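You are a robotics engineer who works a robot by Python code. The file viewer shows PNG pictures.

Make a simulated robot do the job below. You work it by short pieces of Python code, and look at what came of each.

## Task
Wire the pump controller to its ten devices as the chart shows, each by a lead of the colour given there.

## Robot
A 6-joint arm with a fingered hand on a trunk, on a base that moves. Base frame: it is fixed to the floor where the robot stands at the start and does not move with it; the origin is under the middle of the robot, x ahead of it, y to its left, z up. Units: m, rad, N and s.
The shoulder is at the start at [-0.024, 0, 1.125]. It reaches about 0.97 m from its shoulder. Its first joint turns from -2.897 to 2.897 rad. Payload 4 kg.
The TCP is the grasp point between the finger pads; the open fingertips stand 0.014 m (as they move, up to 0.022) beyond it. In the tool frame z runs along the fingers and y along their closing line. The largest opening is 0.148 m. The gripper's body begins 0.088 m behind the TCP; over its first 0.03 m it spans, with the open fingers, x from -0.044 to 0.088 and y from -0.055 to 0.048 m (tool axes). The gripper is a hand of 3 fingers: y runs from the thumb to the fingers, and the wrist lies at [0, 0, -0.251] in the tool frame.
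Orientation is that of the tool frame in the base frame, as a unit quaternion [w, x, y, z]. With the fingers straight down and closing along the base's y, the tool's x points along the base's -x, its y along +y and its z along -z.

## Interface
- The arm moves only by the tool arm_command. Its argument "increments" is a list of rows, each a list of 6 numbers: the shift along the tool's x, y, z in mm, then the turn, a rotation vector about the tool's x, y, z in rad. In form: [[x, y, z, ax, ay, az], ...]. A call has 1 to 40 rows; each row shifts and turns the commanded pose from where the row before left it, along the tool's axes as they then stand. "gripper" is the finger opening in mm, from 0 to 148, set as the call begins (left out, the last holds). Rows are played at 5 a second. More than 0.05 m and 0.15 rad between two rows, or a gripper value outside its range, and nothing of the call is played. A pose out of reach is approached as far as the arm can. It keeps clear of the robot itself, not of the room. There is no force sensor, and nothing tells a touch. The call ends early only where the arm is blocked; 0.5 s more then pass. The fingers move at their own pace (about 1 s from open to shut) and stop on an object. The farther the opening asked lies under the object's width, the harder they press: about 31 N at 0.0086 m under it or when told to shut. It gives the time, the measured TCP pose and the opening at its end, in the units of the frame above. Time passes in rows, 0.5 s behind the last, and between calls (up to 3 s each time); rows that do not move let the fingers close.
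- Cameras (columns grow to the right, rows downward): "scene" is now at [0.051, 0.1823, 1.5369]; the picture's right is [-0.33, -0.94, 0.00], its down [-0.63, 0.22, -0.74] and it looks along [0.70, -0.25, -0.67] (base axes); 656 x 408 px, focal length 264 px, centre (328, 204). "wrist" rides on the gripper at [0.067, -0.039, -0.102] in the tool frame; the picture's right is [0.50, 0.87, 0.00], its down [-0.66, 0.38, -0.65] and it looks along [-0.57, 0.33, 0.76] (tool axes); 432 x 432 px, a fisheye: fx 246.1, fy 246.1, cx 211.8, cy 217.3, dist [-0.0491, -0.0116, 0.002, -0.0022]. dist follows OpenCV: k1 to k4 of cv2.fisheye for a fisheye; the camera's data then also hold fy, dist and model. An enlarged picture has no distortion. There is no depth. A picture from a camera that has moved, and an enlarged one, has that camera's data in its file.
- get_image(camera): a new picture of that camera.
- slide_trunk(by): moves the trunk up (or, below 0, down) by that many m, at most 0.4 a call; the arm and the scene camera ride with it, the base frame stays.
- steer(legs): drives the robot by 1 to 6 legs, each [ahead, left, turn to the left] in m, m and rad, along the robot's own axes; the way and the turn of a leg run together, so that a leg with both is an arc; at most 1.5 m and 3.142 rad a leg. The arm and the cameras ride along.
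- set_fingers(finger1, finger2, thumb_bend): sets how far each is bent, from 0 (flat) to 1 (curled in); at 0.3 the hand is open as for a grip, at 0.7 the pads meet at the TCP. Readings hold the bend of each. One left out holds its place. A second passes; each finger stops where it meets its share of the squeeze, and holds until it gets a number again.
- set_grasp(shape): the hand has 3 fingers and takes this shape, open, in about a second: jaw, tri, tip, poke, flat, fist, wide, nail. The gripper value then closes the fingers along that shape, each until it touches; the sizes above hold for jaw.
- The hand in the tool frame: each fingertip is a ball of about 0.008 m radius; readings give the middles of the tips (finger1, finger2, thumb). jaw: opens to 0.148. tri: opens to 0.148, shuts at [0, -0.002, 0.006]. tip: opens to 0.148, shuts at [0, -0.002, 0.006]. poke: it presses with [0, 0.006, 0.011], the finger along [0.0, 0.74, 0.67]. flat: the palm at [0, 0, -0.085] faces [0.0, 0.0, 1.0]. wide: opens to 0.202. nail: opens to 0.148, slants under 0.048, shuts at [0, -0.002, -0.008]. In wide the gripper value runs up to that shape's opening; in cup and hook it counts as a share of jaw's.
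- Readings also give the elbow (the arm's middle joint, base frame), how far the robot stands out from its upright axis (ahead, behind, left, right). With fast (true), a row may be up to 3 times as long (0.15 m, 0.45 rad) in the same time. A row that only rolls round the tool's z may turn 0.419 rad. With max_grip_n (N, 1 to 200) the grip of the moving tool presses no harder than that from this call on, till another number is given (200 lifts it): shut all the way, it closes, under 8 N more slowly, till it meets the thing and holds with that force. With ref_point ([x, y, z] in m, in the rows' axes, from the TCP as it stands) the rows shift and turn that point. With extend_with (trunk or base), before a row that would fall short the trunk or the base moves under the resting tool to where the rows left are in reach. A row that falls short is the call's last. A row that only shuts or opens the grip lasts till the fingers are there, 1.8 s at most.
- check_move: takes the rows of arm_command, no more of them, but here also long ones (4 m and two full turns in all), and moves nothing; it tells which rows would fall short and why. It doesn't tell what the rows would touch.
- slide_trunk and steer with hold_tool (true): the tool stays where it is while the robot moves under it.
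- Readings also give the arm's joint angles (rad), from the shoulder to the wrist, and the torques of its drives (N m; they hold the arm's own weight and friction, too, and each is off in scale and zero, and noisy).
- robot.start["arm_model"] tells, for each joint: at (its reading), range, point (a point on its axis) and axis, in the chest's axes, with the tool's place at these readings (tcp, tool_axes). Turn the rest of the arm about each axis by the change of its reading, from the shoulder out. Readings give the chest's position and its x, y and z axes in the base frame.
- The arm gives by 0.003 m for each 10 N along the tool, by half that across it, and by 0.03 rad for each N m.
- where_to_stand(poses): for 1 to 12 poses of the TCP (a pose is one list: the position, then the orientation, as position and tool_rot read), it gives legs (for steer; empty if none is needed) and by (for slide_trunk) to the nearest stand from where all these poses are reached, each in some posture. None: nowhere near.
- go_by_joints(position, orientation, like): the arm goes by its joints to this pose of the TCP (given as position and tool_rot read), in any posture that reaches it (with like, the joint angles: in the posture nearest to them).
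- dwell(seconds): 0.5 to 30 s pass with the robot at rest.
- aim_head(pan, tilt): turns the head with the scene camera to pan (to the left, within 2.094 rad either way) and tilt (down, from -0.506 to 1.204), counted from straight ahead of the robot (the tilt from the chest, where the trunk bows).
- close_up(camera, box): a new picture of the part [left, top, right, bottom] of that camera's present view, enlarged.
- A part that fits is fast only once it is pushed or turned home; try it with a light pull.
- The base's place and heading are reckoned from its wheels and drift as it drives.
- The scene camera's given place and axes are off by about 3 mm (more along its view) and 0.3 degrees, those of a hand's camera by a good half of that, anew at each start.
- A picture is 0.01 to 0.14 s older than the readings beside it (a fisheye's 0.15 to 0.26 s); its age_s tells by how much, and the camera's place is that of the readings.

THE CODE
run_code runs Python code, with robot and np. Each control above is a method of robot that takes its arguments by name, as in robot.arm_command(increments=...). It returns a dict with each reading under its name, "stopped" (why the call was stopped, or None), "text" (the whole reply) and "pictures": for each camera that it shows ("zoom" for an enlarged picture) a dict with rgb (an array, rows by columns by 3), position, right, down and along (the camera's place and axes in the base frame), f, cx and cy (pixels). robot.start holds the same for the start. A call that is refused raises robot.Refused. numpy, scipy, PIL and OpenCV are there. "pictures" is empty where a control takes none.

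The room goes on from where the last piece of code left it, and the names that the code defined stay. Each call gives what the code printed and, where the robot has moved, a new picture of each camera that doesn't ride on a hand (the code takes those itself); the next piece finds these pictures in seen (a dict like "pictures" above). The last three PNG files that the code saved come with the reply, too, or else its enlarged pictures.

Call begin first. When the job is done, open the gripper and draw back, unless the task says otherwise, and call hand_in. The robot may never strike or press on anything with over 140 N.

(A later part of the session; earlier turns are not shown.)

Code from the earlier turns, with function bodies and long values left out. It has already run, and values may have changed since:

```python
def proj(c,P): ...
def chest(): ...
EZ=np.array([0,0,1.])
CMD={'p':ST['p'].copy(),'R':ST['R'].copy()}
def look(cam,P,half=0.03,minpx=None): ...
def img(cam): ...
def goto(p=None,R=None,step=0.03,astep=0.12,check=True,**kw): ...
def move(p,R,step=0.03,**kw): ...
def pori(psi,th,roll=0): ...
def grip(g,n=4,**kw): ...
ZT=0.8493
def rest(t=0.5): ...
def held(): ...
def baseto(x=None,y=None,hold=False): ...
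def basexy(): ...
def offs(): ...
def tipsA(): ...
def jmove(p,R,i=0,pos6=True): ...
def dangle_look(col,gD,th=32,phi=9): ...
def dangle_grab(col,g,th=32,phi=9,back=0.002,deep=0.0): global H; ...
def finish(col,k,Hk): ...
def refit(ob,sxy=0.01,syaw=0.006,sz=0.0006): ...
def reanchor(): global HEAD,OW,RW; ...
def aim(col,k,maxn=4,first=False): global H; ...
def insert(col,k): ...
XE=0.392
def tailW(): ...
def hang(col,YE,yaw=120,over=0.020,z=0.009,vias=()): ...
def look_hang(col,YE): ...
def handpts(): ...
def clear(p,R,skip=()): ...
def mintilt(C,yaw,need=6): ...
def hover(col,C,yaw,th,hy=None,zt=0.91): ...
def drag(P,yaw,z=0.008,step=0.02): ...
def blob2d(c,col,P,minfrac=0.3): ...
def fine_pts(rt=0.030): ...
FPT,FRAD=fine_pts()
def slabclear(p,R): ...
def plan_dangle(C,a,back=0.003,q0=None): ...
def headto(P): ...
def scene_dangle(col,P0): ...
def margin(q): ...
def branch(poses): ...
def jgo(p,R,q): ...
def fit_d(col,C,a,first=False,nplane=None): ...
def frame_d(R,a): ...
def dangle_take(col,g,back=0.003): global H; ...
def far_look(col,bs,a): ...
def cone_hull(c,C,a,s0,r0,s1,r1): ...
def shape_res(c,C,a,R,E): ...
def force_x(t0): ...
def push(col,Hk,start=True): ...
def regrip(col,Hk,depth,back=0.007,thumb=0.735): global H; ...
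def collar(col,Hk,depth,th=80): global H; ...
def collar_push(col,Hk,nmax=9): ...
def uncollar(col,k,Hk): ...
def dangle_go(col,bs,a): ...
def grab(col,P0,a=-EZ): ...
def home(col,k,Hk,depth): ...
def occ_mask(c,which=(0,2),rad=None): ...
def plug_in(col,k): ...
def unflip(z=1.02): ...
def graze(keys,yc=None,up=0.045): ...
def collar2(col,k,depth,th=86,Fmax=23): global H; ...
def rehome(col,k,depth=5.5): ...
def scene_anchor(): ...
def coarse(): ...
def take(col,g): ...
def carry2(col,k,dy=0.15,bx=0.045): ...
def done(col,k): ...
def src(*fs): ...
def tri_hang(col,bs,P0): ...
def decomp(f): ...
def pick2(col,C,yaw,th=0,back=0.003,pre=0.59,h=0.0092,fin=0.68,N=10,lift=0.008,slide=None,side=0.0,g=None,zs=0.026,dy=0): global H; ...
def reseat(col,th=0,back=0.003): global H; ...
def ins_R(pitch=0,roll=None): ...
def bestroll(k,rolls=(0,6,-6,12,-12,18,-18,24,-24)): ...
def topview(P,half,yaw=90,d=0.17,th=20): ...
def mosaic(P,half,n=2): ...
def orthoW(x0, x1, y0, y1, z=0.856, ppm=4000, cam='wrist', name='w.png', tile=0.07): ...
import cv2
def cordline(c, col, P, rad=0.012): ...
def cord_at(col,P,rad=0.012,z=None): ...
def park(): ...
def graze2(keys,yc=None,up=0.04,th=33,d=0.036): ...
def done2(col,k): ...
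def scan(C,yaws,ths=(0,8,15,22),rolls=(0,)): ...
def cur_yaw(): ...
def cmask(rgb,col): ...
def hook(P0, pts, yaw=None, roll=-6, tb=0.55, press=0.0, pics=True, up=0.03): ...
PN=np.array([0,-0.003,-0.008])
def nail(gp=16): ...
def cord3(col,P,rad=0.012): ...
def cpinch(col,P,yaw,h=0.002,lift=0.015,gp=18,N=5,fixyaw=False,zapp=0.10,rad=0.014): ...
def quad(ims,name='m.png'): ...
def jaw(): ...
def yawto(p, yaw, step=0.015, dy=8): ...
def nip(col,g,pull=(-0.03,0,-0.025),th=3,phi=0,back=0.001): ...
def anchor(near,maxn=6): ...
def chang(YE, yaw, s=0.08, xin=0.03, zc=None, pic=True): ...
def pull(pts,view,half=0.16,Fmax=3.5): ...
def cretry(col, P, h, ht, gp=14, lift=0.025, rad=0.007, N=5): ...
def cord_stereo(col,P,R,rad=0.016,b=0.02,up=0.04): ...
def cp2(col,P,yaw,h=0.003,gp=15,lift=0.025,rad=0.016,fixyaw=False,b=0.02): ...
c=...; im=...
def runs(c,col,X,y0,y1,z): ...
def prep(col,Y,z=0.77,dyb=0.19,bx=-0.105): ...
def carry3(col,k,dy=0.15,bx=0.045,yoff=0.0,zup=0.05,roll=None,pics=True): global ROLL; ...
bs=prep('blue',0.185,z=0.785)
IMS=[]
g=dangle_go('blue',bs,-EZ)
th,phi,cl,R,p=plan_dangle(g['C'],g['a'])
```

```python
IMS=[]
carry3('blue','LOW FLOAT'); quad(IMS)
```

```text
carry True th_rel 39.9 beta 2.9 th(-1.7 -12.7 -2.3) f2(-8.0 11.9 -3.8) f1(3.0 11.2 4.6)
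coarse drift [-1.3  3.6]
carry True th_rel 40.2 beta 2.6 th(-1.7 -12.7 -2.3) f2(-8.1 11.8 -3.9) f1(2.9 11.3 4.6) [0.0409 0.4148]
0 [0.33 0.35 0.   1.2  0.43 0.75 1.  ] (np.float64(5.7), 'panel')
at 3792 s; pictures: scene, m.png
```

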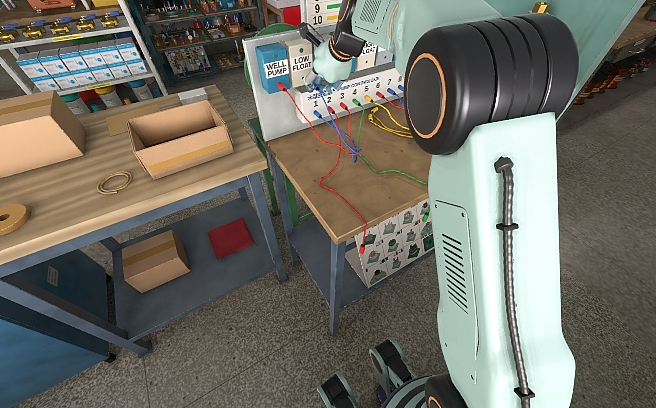

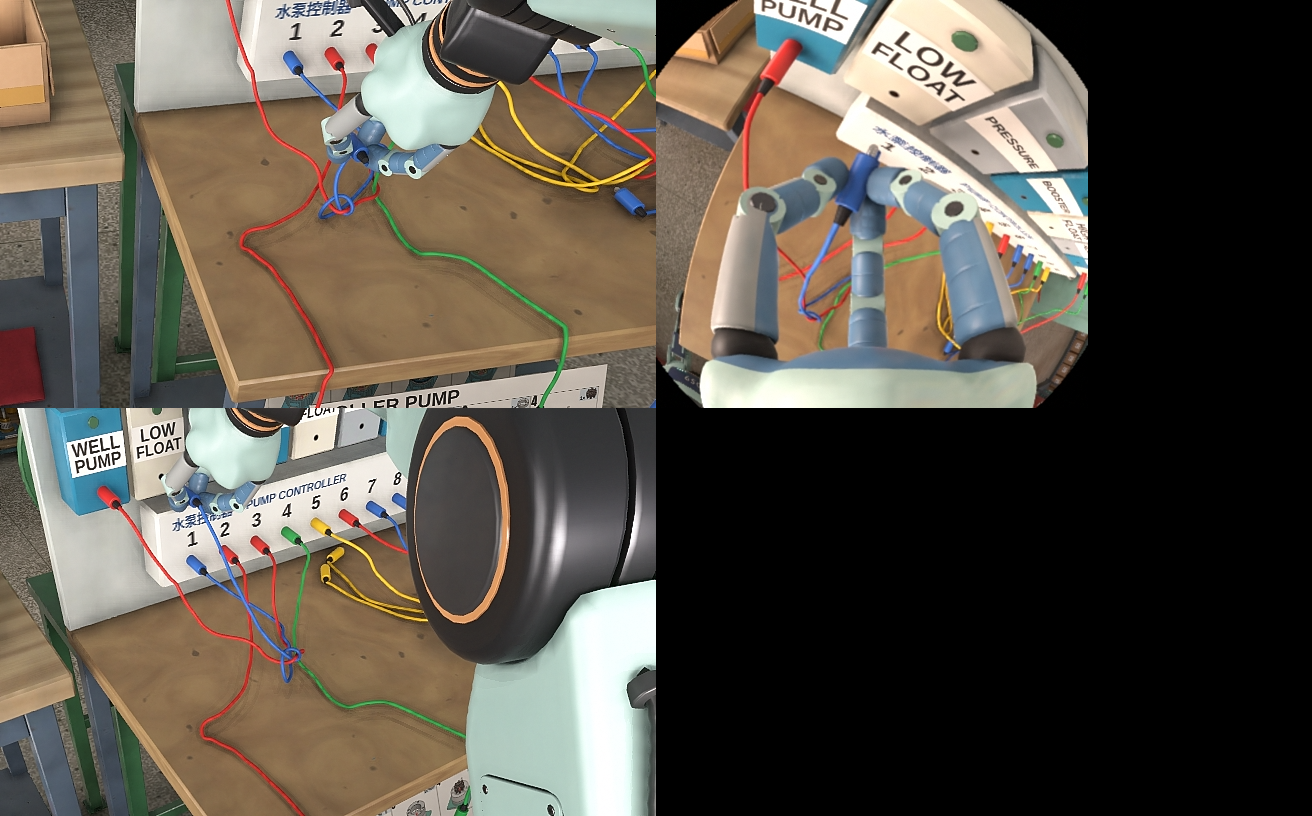

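```python
IMS=[]
ok,Hk=plug_in('blue','LOW FLOAT'); print(ok); ROLL=0
if ok: done2('blue','LOW FLOAT')
quad(IMS[-4:])
```

```text
aim True 95/127 ['LOW FLOAT', 'PRESSURE', 'BOOSTER'] [ 0.4  2.  -0.   3.2] res 0.1 tip [-38.3  -2.6   1.6] ang [0.  0.3] th 40.4
aim True 99/124 ['LOW FLOAT', 'PRESSURE', 'BOOSTER'] [-0.4 -0.3  0.3  0.2] res 0.2 tip [-8.9  0.1 -0.6] ang [-0.   0.7] th 40.2
  push True tip [0.7 0.2 0. ] ang [1.6 1.8] F 0.1 ex 0.1 slip 0.0 gap 21.0
  push True tip [ 1.8 -0.1  0.9] ang [1.9 1.6] F 1.6 ex -1.2 slip 0.1 gap 19.8
  push True tip [ 3.3  0.6 -0.1] ang [2.1 0.7] F 5.2 ex -1.8 slip 0.5 gap 17.8
  push True tip [ 5.2 -0.5  0.2] ang [1.5 0.4] F 7.4 ex -2.0 slip 0.8 gap 16.3
  push True tip [5.9 0.8 1.2] ang [1.6 0.7] F 9.1 ex -2.1 slip 2.6 gap 14.4
  push True tip [7.8 0.7 0.6] ang [1.3 0.8] F 8.2 ex -2.3 slip 3.0 gap 12.1
  push True tip [ 6.1 -0.   0.2] ang [ 0.9 -1.2] F 9.2 ex -3.8 slip 5.6 gap 11.2
  push True tip [ 7.4 -0.2  0.6] ang [-0.1 -1.5] F 8.6 ex -2.9 slip 7.8 gap 10.1
('in', np.float64(7.386366819731004))
 loose True [ 6.7  0.2 -0.6] [-3. -1.]
  0N/41.3 -1N/38.6 3N/37.1 6N/36.8 9N/36.2 13N/33.4 17N/33.0 wig 14N/34.2 23N/33.9
final True 122 [9.5 0.4 0. ] [1.   0.03 0.01]
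True
0.036 (np.float64(12.4), 'panel')
at 3830 s; pictures: scene, m.png
```

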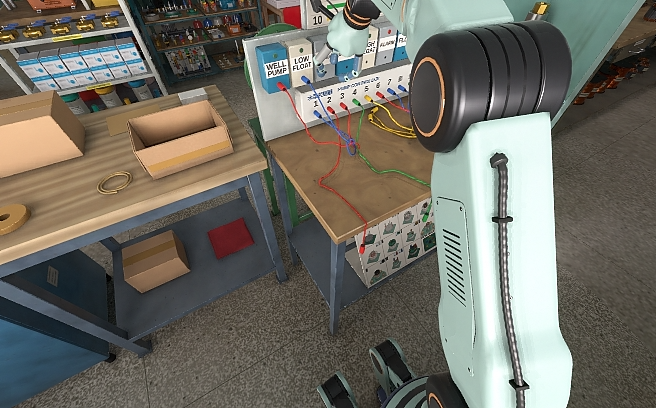

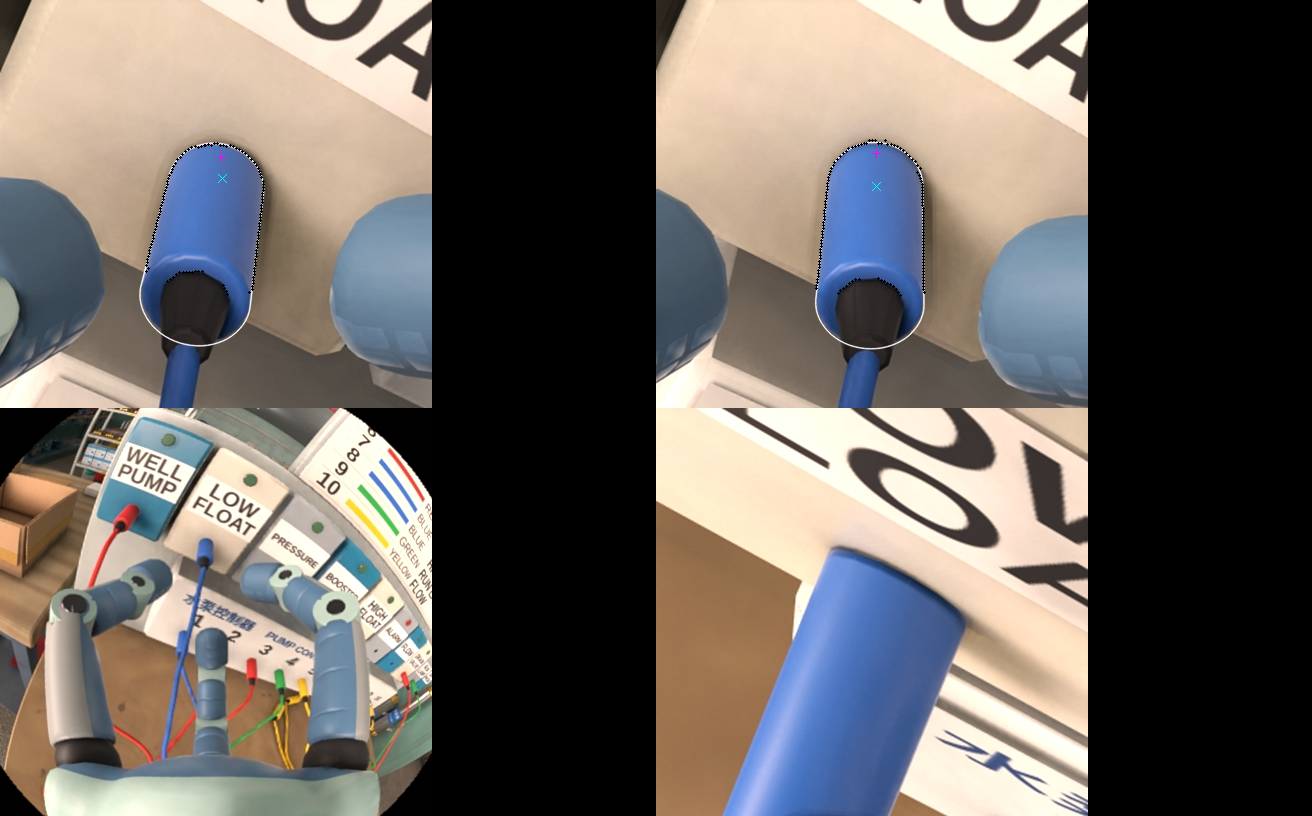

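```python
IMS=[]
goto([0.55,0.25,1.08])
bs=prep('red',0.30,z=0.745,dyb=0.18,bx=-0.10)
c=IMS[-1]; im=c['rgb'].copy()
for P in ([0.392,0.385,ZT],[0.392,0.385,ZT-0.03],[0.41,0.365,0.78],[0.41,0.325,0.78],[0.41,0.365,0.70],[0.41,0.325,0.70]):
    u=proj(c,np.array([P]))[0]; cv2.drawMarker(im,tuple(u.astype(int)),(255,255,255),cv2.MARKER_CROSS,7)
IMS.append(im); quad(IMS)
```

```text
Traceback (most recent call last):
  File "code367", line 3, in <module>
    bs=prep('red',0.30,z=0.745,dyb=0.18,bx=-0.10)
  File "code353", line 6, in prep
    goto([0.45,float(np.clip(Y-0.04,b[1]-0.35,b[1]+0.1)),max(1.0,CMD['p'][2])])
    ~~~~^^^^^^^^^^^^^^^^^^^^^^^^^^^^^^^^^^^^^^^^^^^^^^^^^^^^^^^^^^^^^^^^^^^^^^^
  File "code37", line 30, in goto
    if qs is None: raise RuntimeError('path not ok')
                   ^^^^^^^^^^^^^^^^^^^^^^^^^^^^^^^^^
RuntimeError: path not ok
at 3837 s; pictures: scene
```

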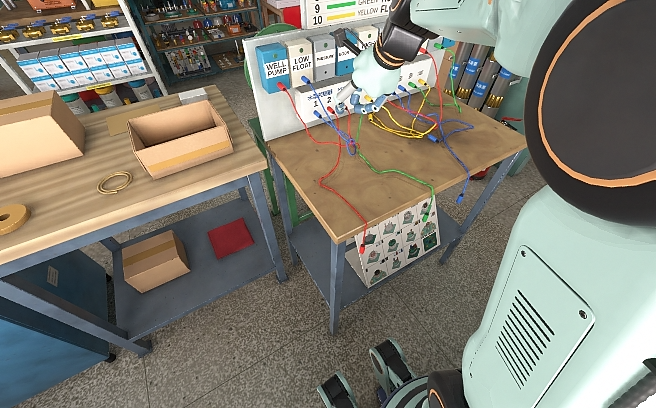

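```python
IMS=[]
def prep(col,Y,z=0.77,dyb=0.19,bx=-0.105):
    jaw()
    if CMD['p'][2]<0.97: goto([CMD['p'][0],CMD['p'][1],0.98])
    by=float(np.clip(Y+dyb,-0.2,0.5)); b=basexy()
    if CMD['p'][0]>0.6: goto([0.58,CMD['p'][1],CMD['p'][2]])
    if CMD['p'][0]+bx-b[0]<0.46 and CMD['p'][0]<0.56 and abs(by-b[1])<0.12 and CMD['p'][0]<0.5: baseto(bx,by,hold=True)
    else: baseto(bx,None); baseto(bx,by)
    b=basexy()
    if abs(b[0]-bx)+abs(b[1]-by)>0.03: baseto(bx,by)
    P0=np.array([XE-0.02,Y,z]); headto(P0); bs=scene_dangle(col,P0)
    if bs is not None:
        bs['P']=bs['o']+bs['d']*((XE-0.025)-bs['o'][0])/bs['d'][0]; print(basexy(),bs['P'],CMD['p'])
    IMS.append(look('scene',P0+[0,0,0.04],0.16)); return bs
bs=prep('red',0.30,z=0.745,dyb=0.18,bx=-0.10)
c=IMS[-1]; im=c['rgb'].copy()
for P in ([0.392,0.385,ZT],[0.392,0.385,ZT-0.03],[0.41,0.365,0.78],[0.41,0.325,0.78],[0.41,0.365,0.70],[0.41,0.325,0.70]):
    u=proj(c,np.array([P]))[0]; cv2.drawMarker(im,tuple(u.astype(int)),(255,255,255),cv2.MARKER_CROSS,7)
IMS.append(im); quad(IMS)
```

```text
[-0.0976  0.4775] [0.367  0.3251 0.7711] [0.4084 0.3116 1.0798]
at 3848 s; pictures: scene, m.png
```

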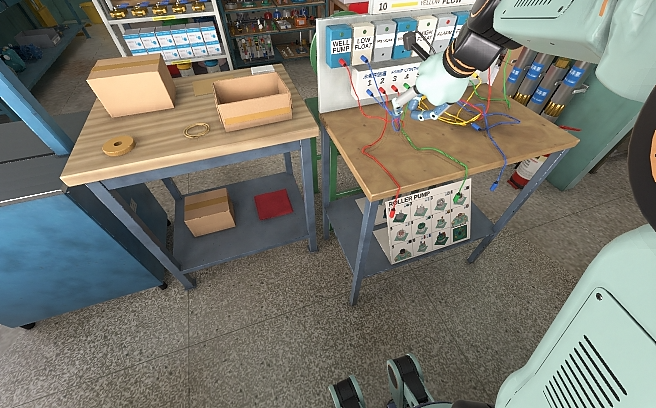

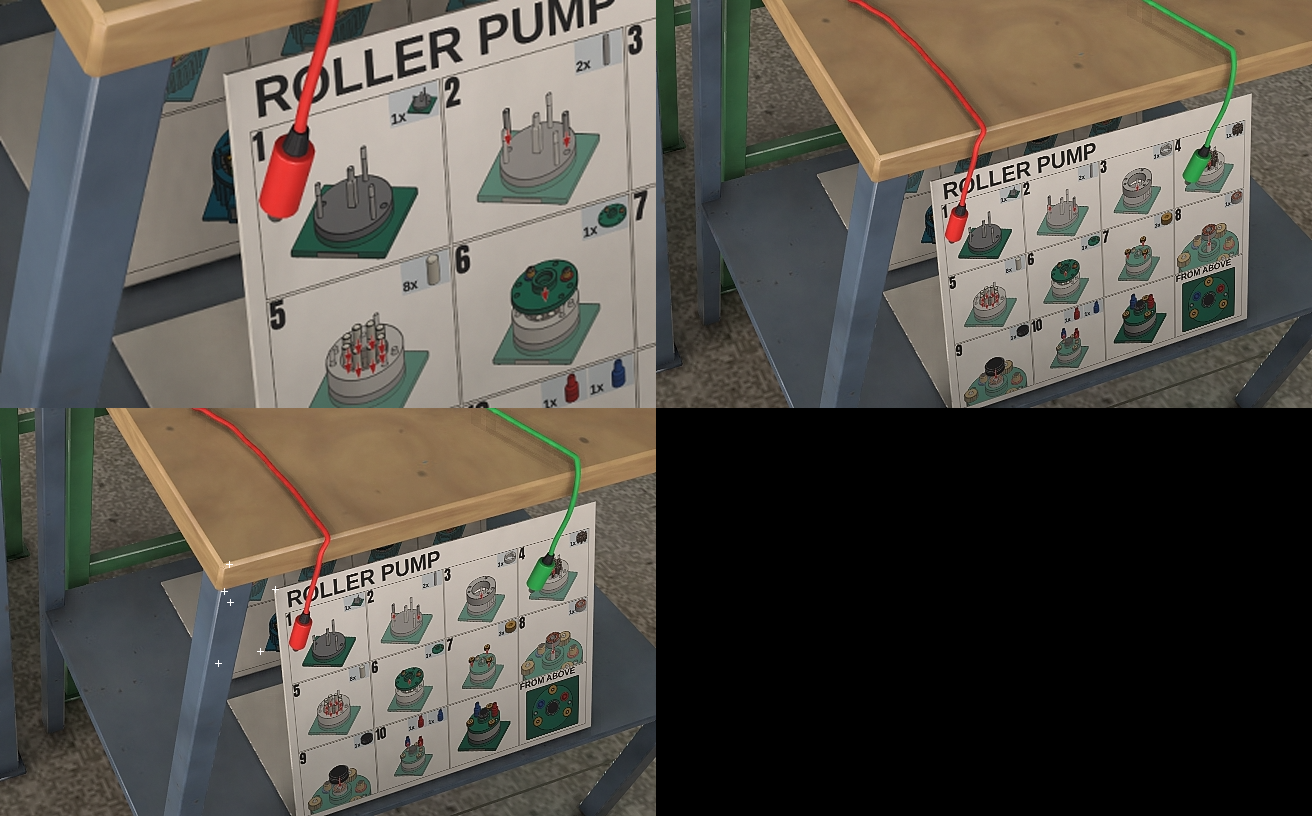

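```python
IMS=[]; GDARK=False; ROLL=0
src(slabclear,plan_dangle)
g=dangle_go('red',bs,-EZ); print(g['C'],g['a'],g.get('ok')); th,phi,cl,R,p=plan_dangle(g['C'],g['a']); print(th,phi,cl)
quad(IMS[-4:])
```

```text
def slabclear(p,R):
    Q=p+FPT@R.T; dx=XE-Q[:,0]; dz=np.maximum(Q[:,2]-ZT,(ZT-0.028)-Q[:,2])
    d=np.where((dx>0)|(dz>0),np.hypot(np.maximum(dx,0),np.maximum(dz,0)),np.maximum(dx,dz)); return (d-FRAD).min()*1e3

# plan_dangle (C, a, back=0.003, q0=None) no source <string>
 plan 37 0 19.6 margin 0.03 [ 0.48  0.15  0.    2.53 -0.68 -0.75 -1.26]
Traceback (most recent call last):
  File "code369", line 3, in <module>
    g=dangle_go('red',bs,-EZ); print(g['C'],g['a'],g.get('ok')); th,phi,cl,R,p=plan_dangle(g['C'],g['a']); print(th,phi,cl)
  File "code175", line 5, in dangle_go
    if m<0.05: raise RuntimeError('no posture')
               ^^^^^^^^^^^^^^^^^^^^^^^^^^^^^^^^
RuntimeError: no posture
at 3848 s; pictures: none, as the robot has not moved
```

```python
IMS=[]
baseto(-0.103,0.505); P0=np.array([0.38,0.305,0.745]); headto(P0); bs=scene_dangle('red',P0); bs['P']=bs['o']+bs['d']*((XE-0.012)-bs['o'][0])/bs['d'][0]; print(basexy(),bs['P'],chest()[0])
def legclear(p,R,box=((0.398,0.44),(0.352,0.39))):
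    Q=p+FPT@R.T; dx=np.maximum(np.maximum(box[0][0]-Q[:,0],Q[:,0]-box[0][1]),0); dy=np.maximum(np.maximum(box[1][0]-Q[:,1],Q[:,1]-box[1][1]),0); return (np.hypot(dx,dy)-FRAD).min()*1e3
g=dangle_go('red',bs,-EZ); print(g['C'],g['a'],g.get('ok')); th,phi,cl,R,p=plan_dangle(g['C'],g['a']); print(th,phi,cl,legclear(p,R))
quad(IMS[-4:])
```

```text
[-0.1038  0.5061] [0.38   0.3145 0.7521] [-0.1696  0.5067  0.9774]
 plan 37 0 17.7 margin 0.14 [ 0.55  0.27  0.    2.42 -0.76 -0.77 -1.23]
 tri [0.3817 0.3127 0.7508] miss 0.9 [ 0.03 -0.01 -1.  ]
 fit True [0.3781 0.3119 0.7542] [-0. -0. -1.] 159/166 standoff 13.9
[0.3781 0.3119 0.7542] [-0.0024 -0.0021 -1.    ] True
37 0 15.455124038031855 15.788060041265705
at 3861 s; pictures: scene, m.png
```

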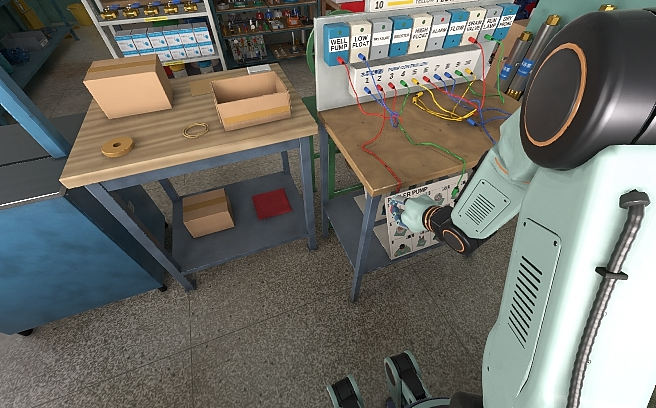

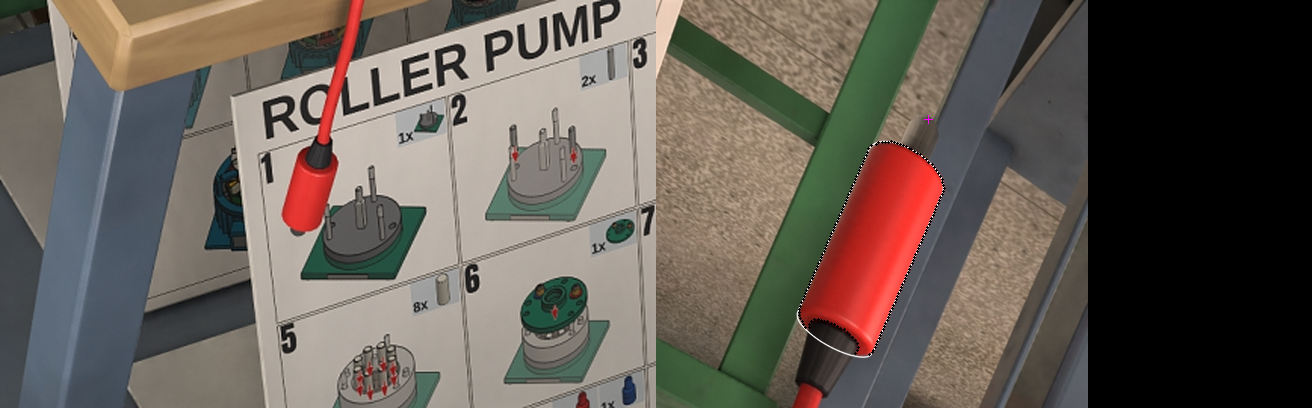

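```python
IMS=[]
r=take('red',g); print(held(),offs())
if held() and abs(offs()[2])<3.5:
    carry3('red','BOOSTER')
quad(IMS[-4:])
```

```text
plan 37 0 15.5
 fit True [0.3797 0.3123 0.7552] [-0.02  0.   -1.  ] 145/184 standoff 12.3
 in True th_rel 35.4 beta -0.1 th(-3.2 -15.3 1.2) f2(-8.2 14.7 -3.6) f1(3.5 14.6 5.3) [-0.7 -1.  -1.8]
 closed True th_rel 36.3 beta 4.2 th(-3.7 -12.5 -2.2) f2(-9.3 12.1 -3.4) f1(1.4 11.7 5.0)
True [ 4.995  -3.3861 -2.1714]
carry True th_rel 38.2 beta 5.7 th(-3.8 -12.8 -1.9) f2(-8.9 11.8 -3.4) f1(1.3 11.0 4.2)
coarse drift [0.4 3.3]
carry True th_rel 38.9 beta 6.0 th(-3.9 -12.9 -2.0) f2(-8.9 11.8 -3.5) f1(0.8 11.6 4.9) [0.0421 0.2579]
0 [0.33 0.35 0.   1.2  0.44 0.79 0.96] (np.float64(5.0), 'panel')
at 3895 s; pictures: scene, m.png
```

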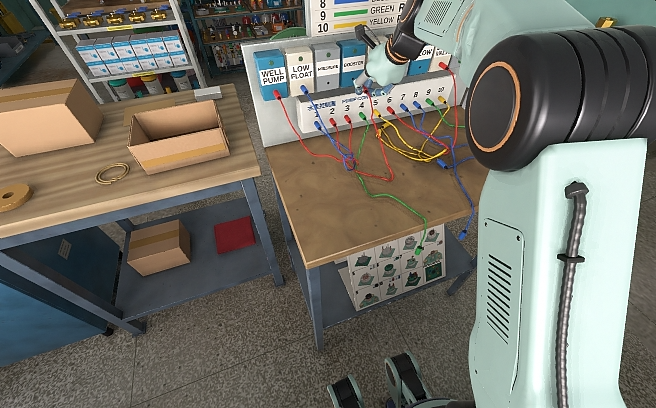

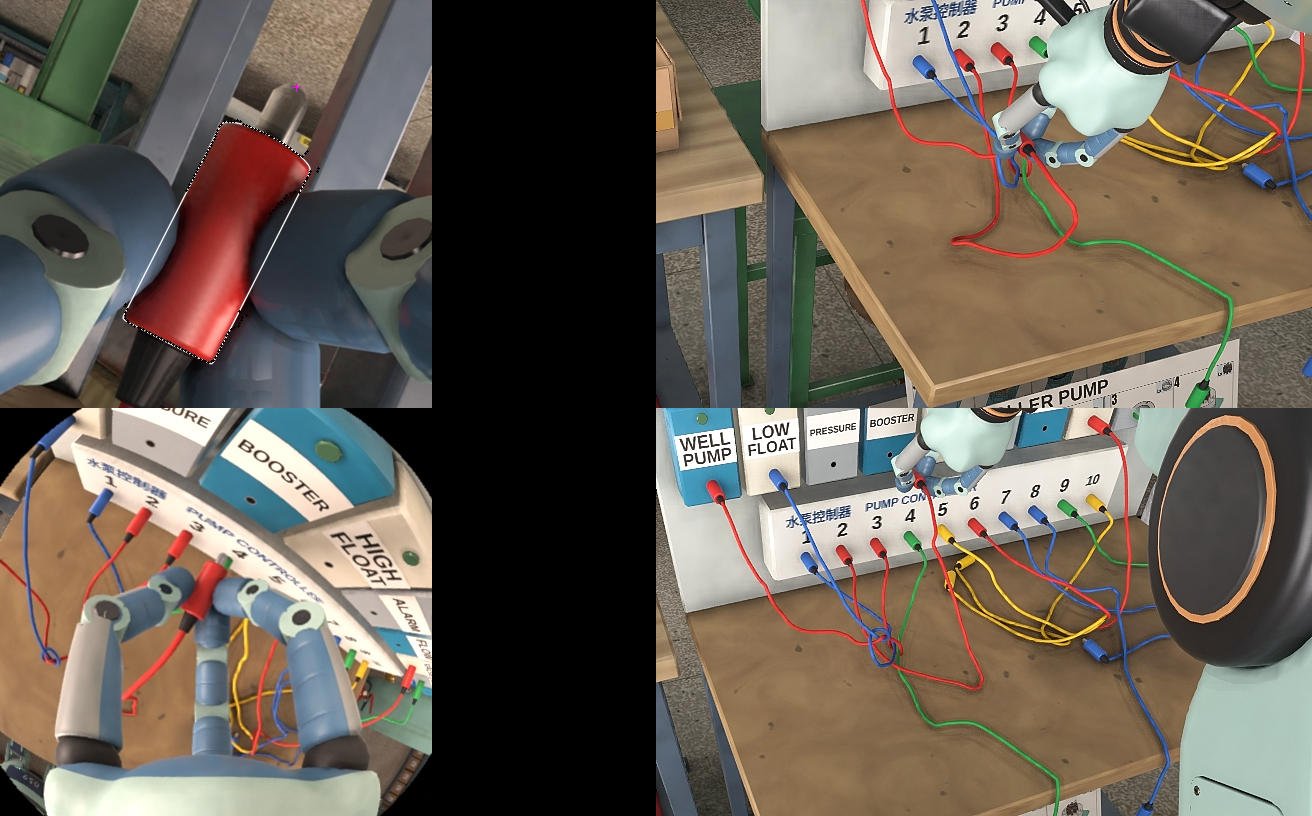

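```python
IMS=[]
ok,Hk=plug_in('red','BOOSTER'); print(ok); ROLL=0
if ok: done2('red','BOOSTER')
quad(IMS[-4:])
```

```text
aim True 110/121 ['BOOSTER', 'HIGH FLOAT', 'PRESSURE', 'ALARM', 'FLOW'] [1.8 2.8 0.1 4. ] res 0.2 tip [-40.9  -2.    0.1] ang [ 0.1 -0.1] th 39.3
aim True 106/122 ['BOOSTER', 'PRESSURE'] [ 1.1  0.2 -0.2 -0.1] res 0.2 tip [-9.6  1.8  1.7] ang [-0.3  0.8] th 39.0
  push True tip [0.2 0.  0.8] ang [0.5 1.7] F 1.6 ex -0.5 slip 0.3 gap 23.1
  push True tip [ 1.1 -0.4  0.8] ang [0.2 2.7] F 2.8 ex -1.7 slip 0.7 gap 20.7
  push True tip [ 3.  -0.3  0.3] ang [0.8 2.2] F 5.6 ex -1.8 slip 1.2 gap 18.4
  push True tip [3.7 0.2 0.6] ang [1. 4.] F 7.2 ex -2.9 slip 1.8 gap 17.5
  push True tip [ 4.9 -0.3  0.5] ang [0.6 2.4] F 6.8 ex -2.3 slip 3.7 gap 16.6
  push True tip [ 4.5 -1.   0.3] ang [0.5 1.4] F 7.9 ex -4.0 slip 5.0 gap 15.8
  push True tip [ 6.  -0.9  0.2] ang [0.3 3.2] F 8.2 ex -2.7 slip 7.3 gap 13.0
  push True tip [ 5.4 -1.   0.3] ang [-0.2  3.4] F 9.6 ex -3.3 slip 9.8 gap 11.3
('in', np.float64(5.423860850187667))
 loose True [ 3.3 -0.2  0.1] [-1.9  3. ]
  0N/42.9 -2N/41.2 -0N/40.1 5N/40.2 10N/39.8 14N/37.7 wig 6N/35.3 10N/35.2 17N/33.6 0N/25.8
final True 147 [ 7.6 -0.2 -0.4] [1.   0.07 0.01]
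True
0.036 (np.float64(10.9), 'panel')
at 3935 s; pictures: scene, m.png
```

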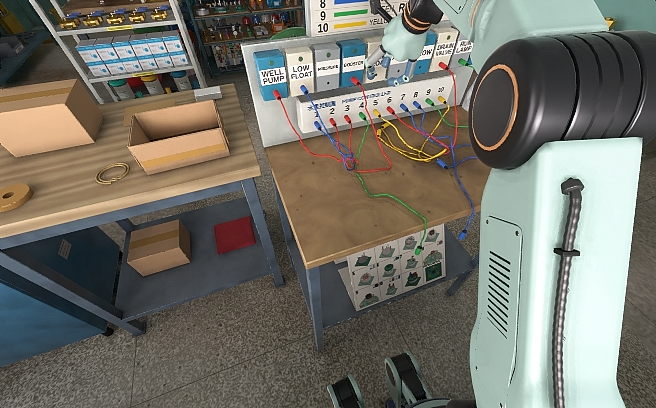

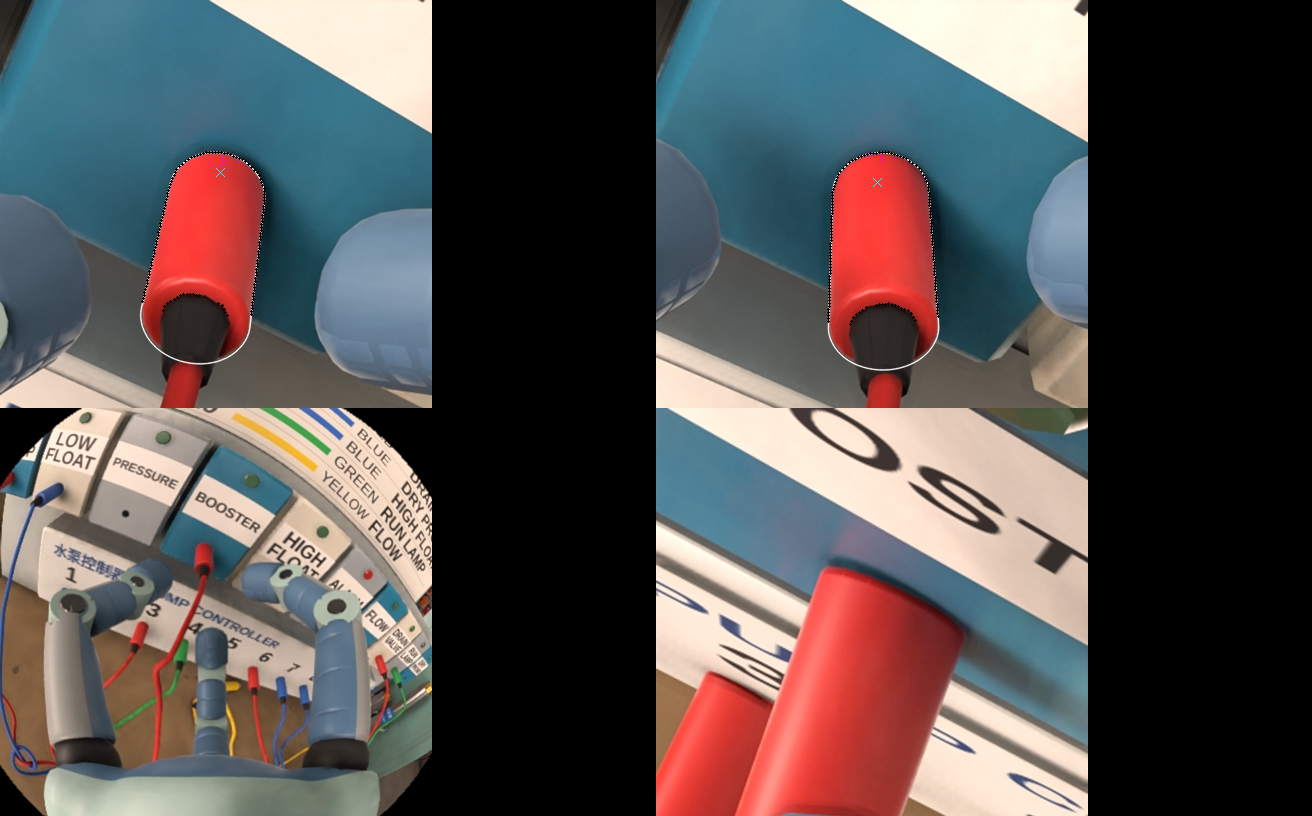

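```python
IMS=[]
goto([0.56,0.05,1.08]); baseto(0.03,0.10); move([0.56,-0.075,1.0],pori(10,10)); grip(120); rest(); headto([0.6,-0.05])
o=orthoW(0.44,0.80,-0.27,0.09,ppm=3000)
goto([0.50,-0.16,1.08]); IMS.append(look('scene',[0.63,-0.05,0.88],0.13)); IMS.append(look('scene',[0.6,-0.08,0.87],0.07)); quad(IMS)
```

```text
at 3944 s; pictures: scene, w.png, m.png
```

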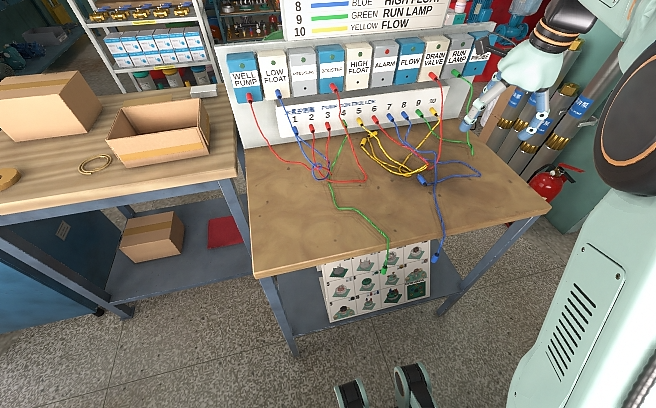

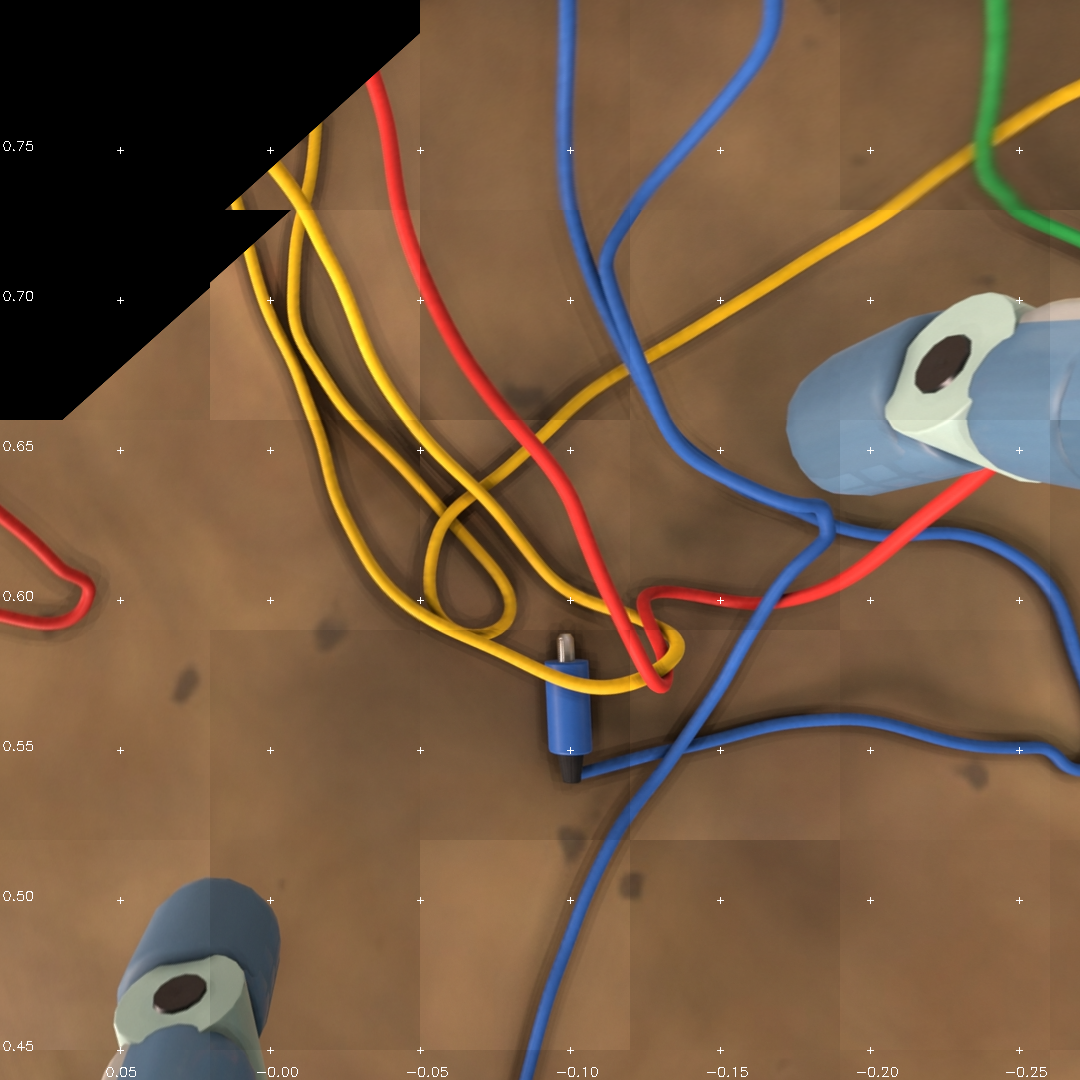

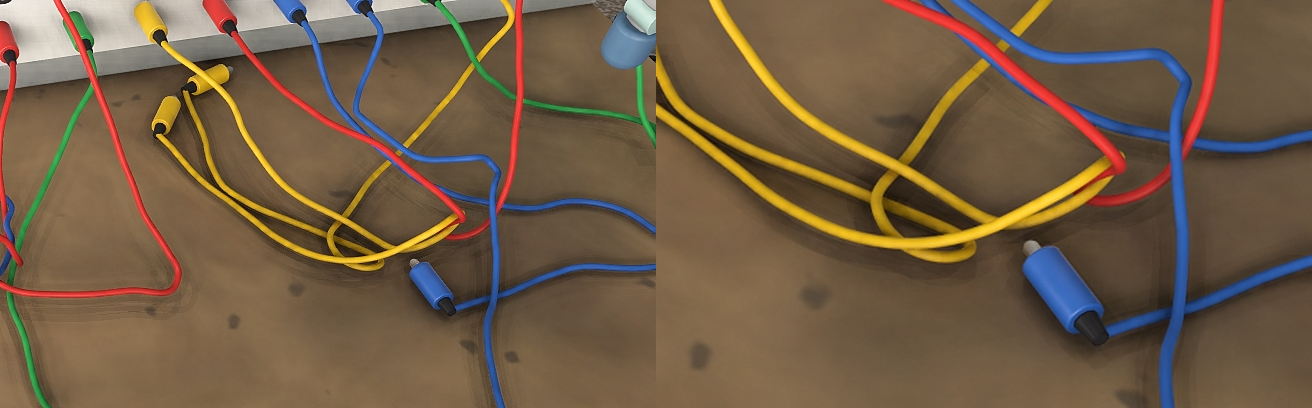

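```python
IMS=[]
baseto(0.045,0.12); nail(14)
R=pori(19,0); P=np.array([0.638,-0.02,ZT+0.004]); print(clear(P+[0,0,0.004]-R@PN,R))
goto([0.58,-0.03,1.02]); move(P+[-0.02,0,0.10]-R@PN,R)
o=cord_stereo('yellow',P,R,rad=0.009); quad(IMS)
```

```text
(np.float64(31.2), 5)
 stereo [ 0.6384 -0.0219  0.8513] h 2.0 yaw 19 dia 4.43 4.15
at 3956 s; pictures: scene, m.png
```

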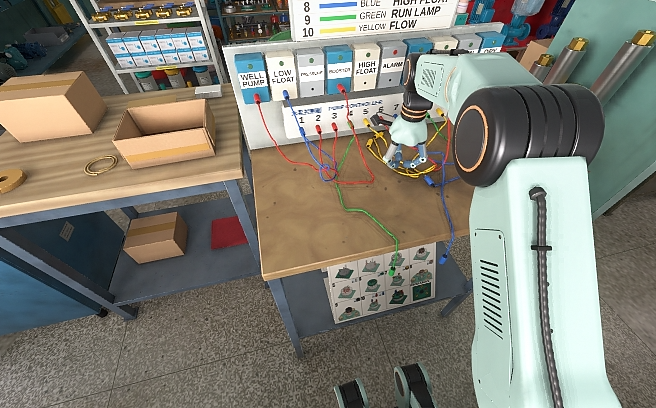

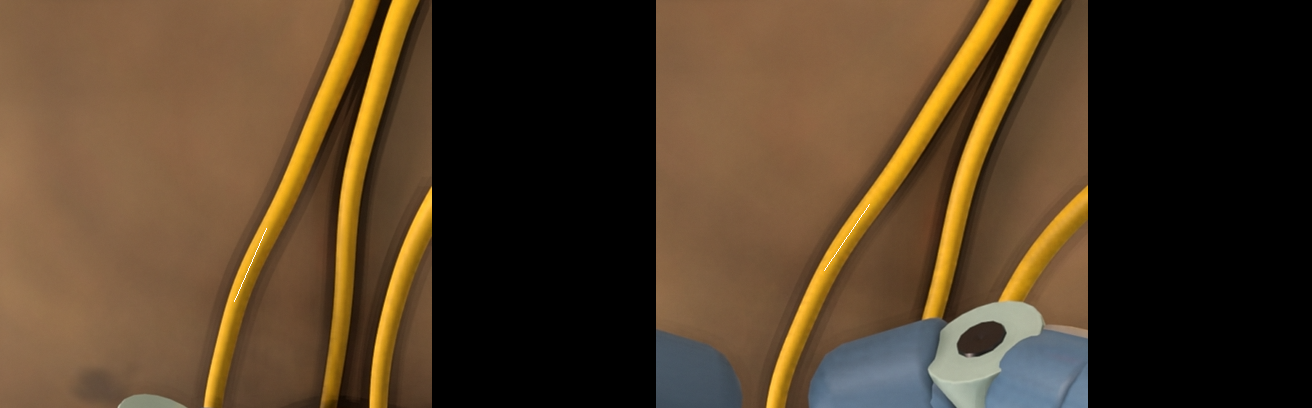

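```python
IMS=[]
Q=o[0]; goto(Q+[0,0,0.027]-R@PN,R,step=0.012); cretry('yellow',Q+[-0.002,-0.0007,0],0.002,0.0083,gp=12,lift=0.025,rad=0.006); IMS.append(img('wrist')); quad(IMS)
```

```text
cord [ 0.6366 -0.0234  0.8513] yaw 20 dia 3.49
 down [0.1 1.2 4.2] [9.5 9.  9.1]
 shut [9.2 9.1 9.9]
at 3965 s; pictures: scene, m.png
```

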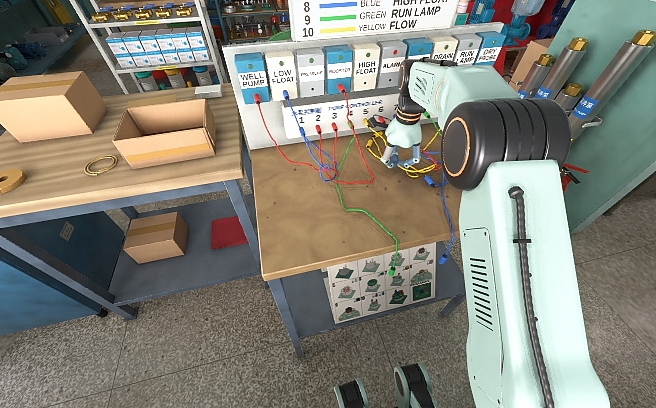

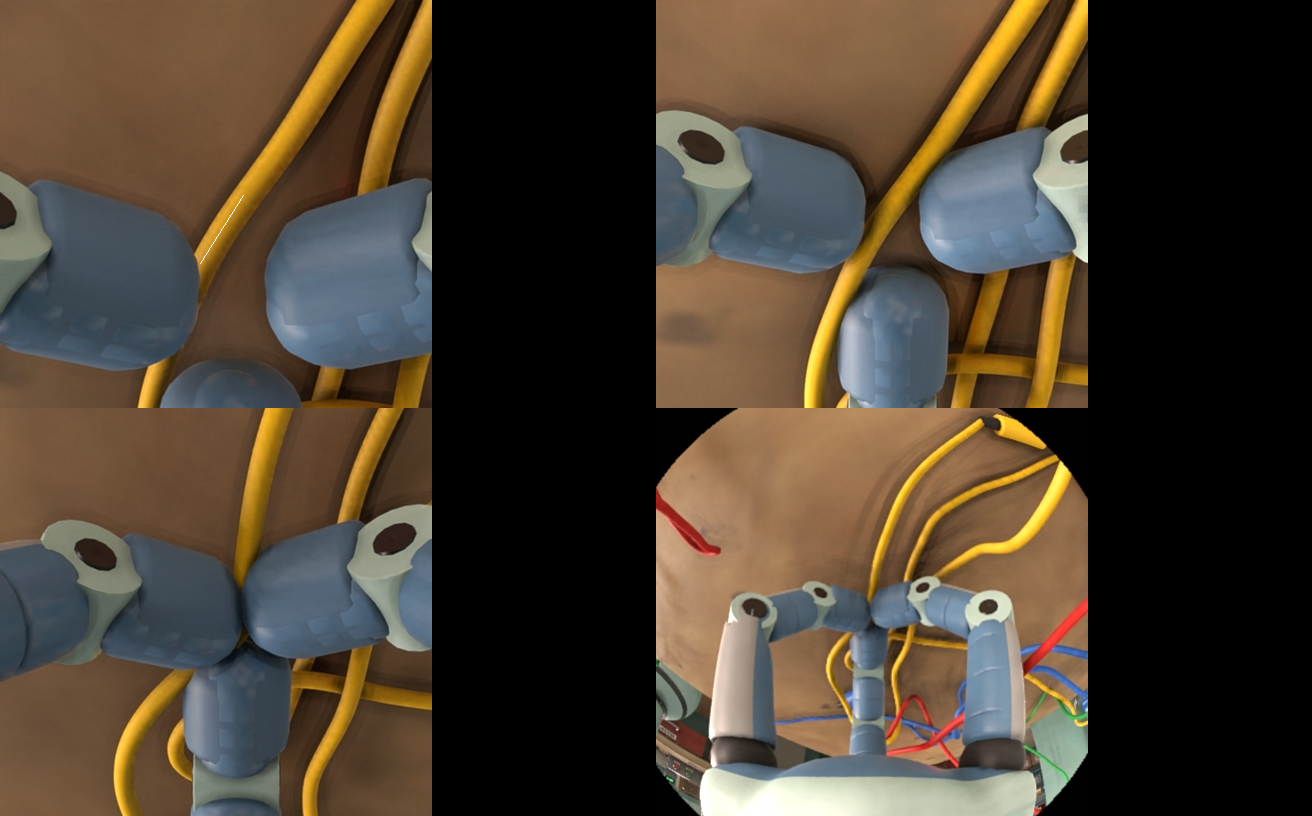

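```python
IMS=[]
headto([0.55,-0.02])
pull([(0.60,-0.01,0.90,25),(0.55,-0.01,0.95,60),(0.51,-0.01,1.0,120),(0.47,0.0,1.01,175)],[0.58,-0.03,0.9],half=0.17); quad(IMS)
```

```text
(0.6, -0.01, 0.9, 25) [ 0.3  0.2 -1.8]
(0.55, -0.01, 0.95, 60) [ 0.3 -0.3 -1.1]
(0.51, -0.01, 1.0, 120) [ 0.3 -0.1 -1.6]
(0.47, 0.0, 1.01, 175) [ 0.2 -0.1 -1.5]
at 3977 s; pictures: scene, m.png
```

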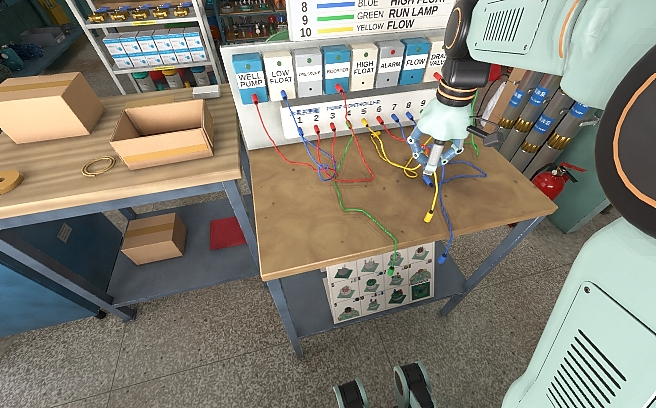

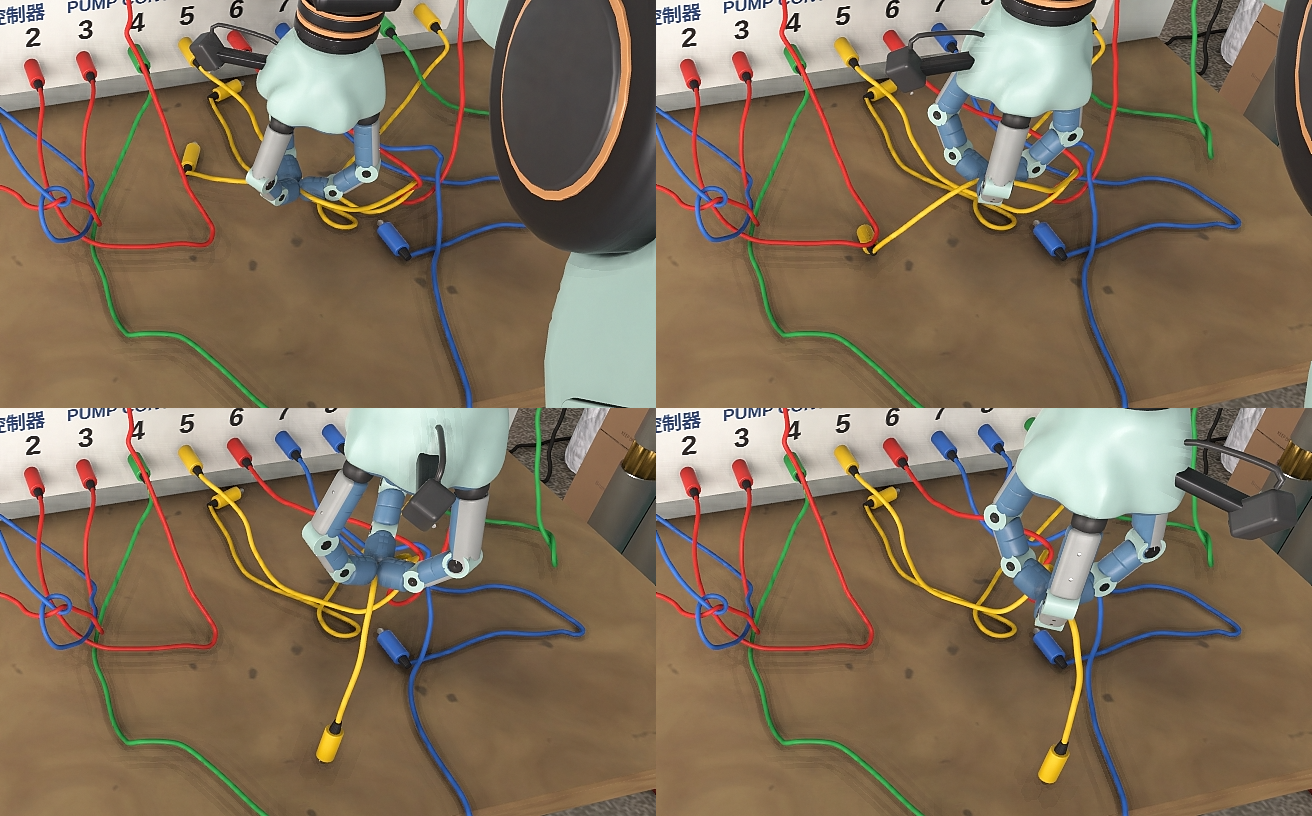

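```python
IMS=[]
baseto(-0.03,None,hold=True); headto([0.5,0.0])
ok=pull([(0.43,0.005,1.01,178),(0.397,0.005,1.0,178),(0.395,0.005,0.93,178),(0.40,0.005,0.89,178)],[0.53,-0.02,0.9],half=0.2,Fmax=3.2); quad(IMS)
```

```text
(0.43, 0.005, 1.01, 178) [-0.1 -0.1 -1.7]
(0.397, 0.005, 1.0, 178) [-0.1 -0.1 -0.8]
(0.395, 0.005, 0.93, 178) [-0.   0.1 -0.5]
(0.4, 0.005, 0.89, 178) [-0.1  0.2 -1. ]
at 3989 s; pictures: scene, m.png
```

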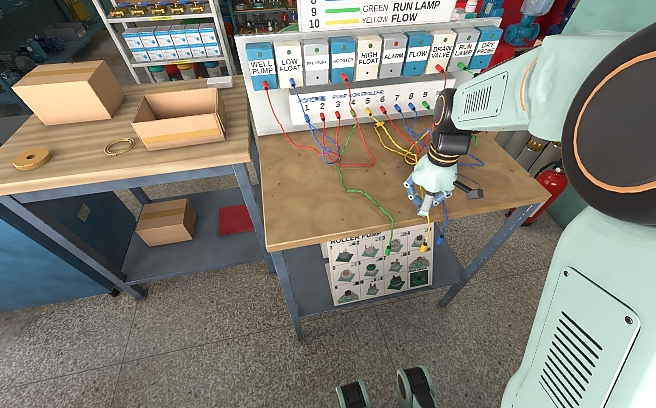

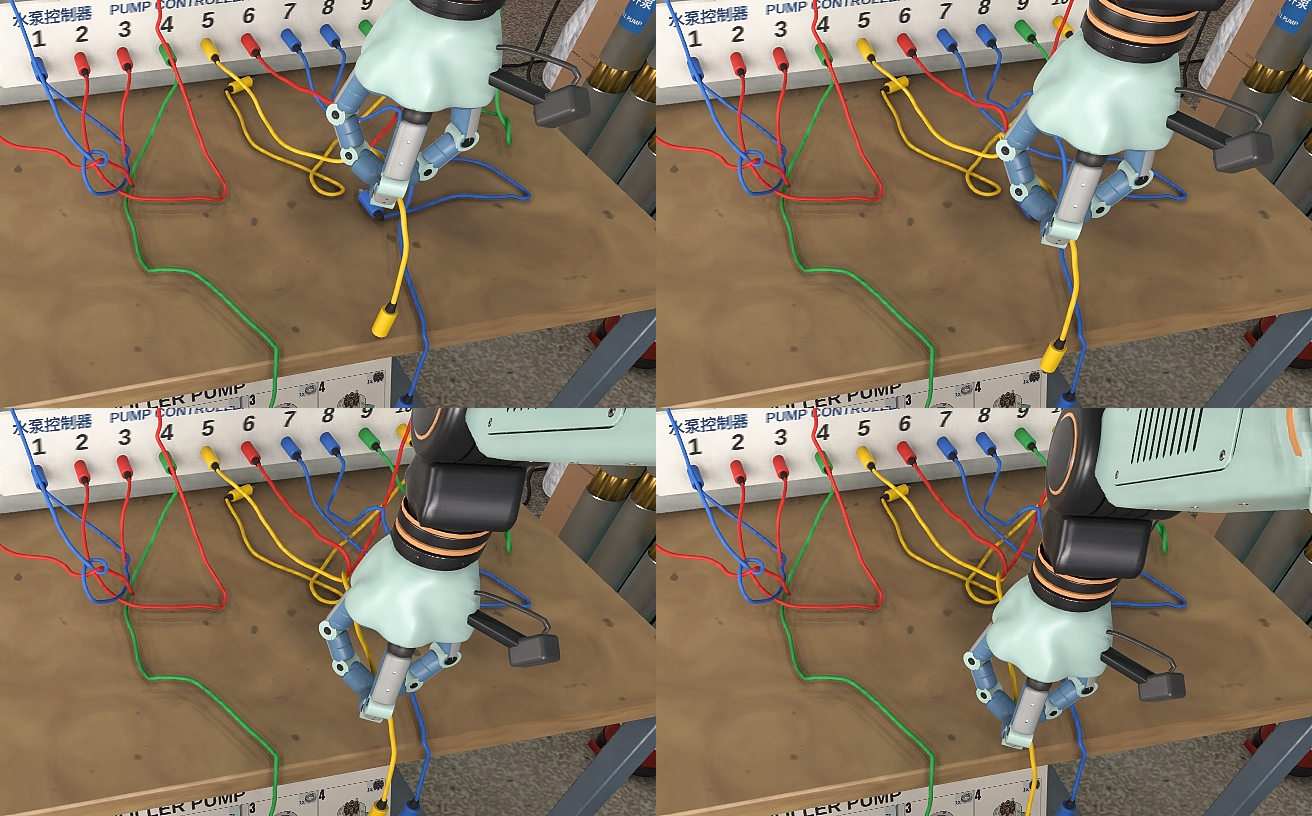

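```python
IMS=[]
def letgo(YE,yaw,xin):
    yawto([XE+xin,YE,ZT+0.006],yaw,step=0.008)
    grip(28); goto(CMD['p']+[0,0,0.014],step=0.008); grip(60); goto(CMD['p']+[0,0,0.03],step=0.008); rest(); IMS.append(img('wrist')); goto(CMD['p']+[0.01,0,0.07])
letgo(0.005,178,0.045)
yawto([0.46,0.0,1.0],10); IMS.append(look('scene',[0.55,-0.03,0.87],0.2))
bs=prep('yellow',0.0,z=0.76); quad(IMS)
```

```text
[-0.1064  0.197 ] [ 0.367  -0.0076  0.7513] [0.4582 0.0003 0.9995]
at 4015 s; pictures: scene, m.png
```

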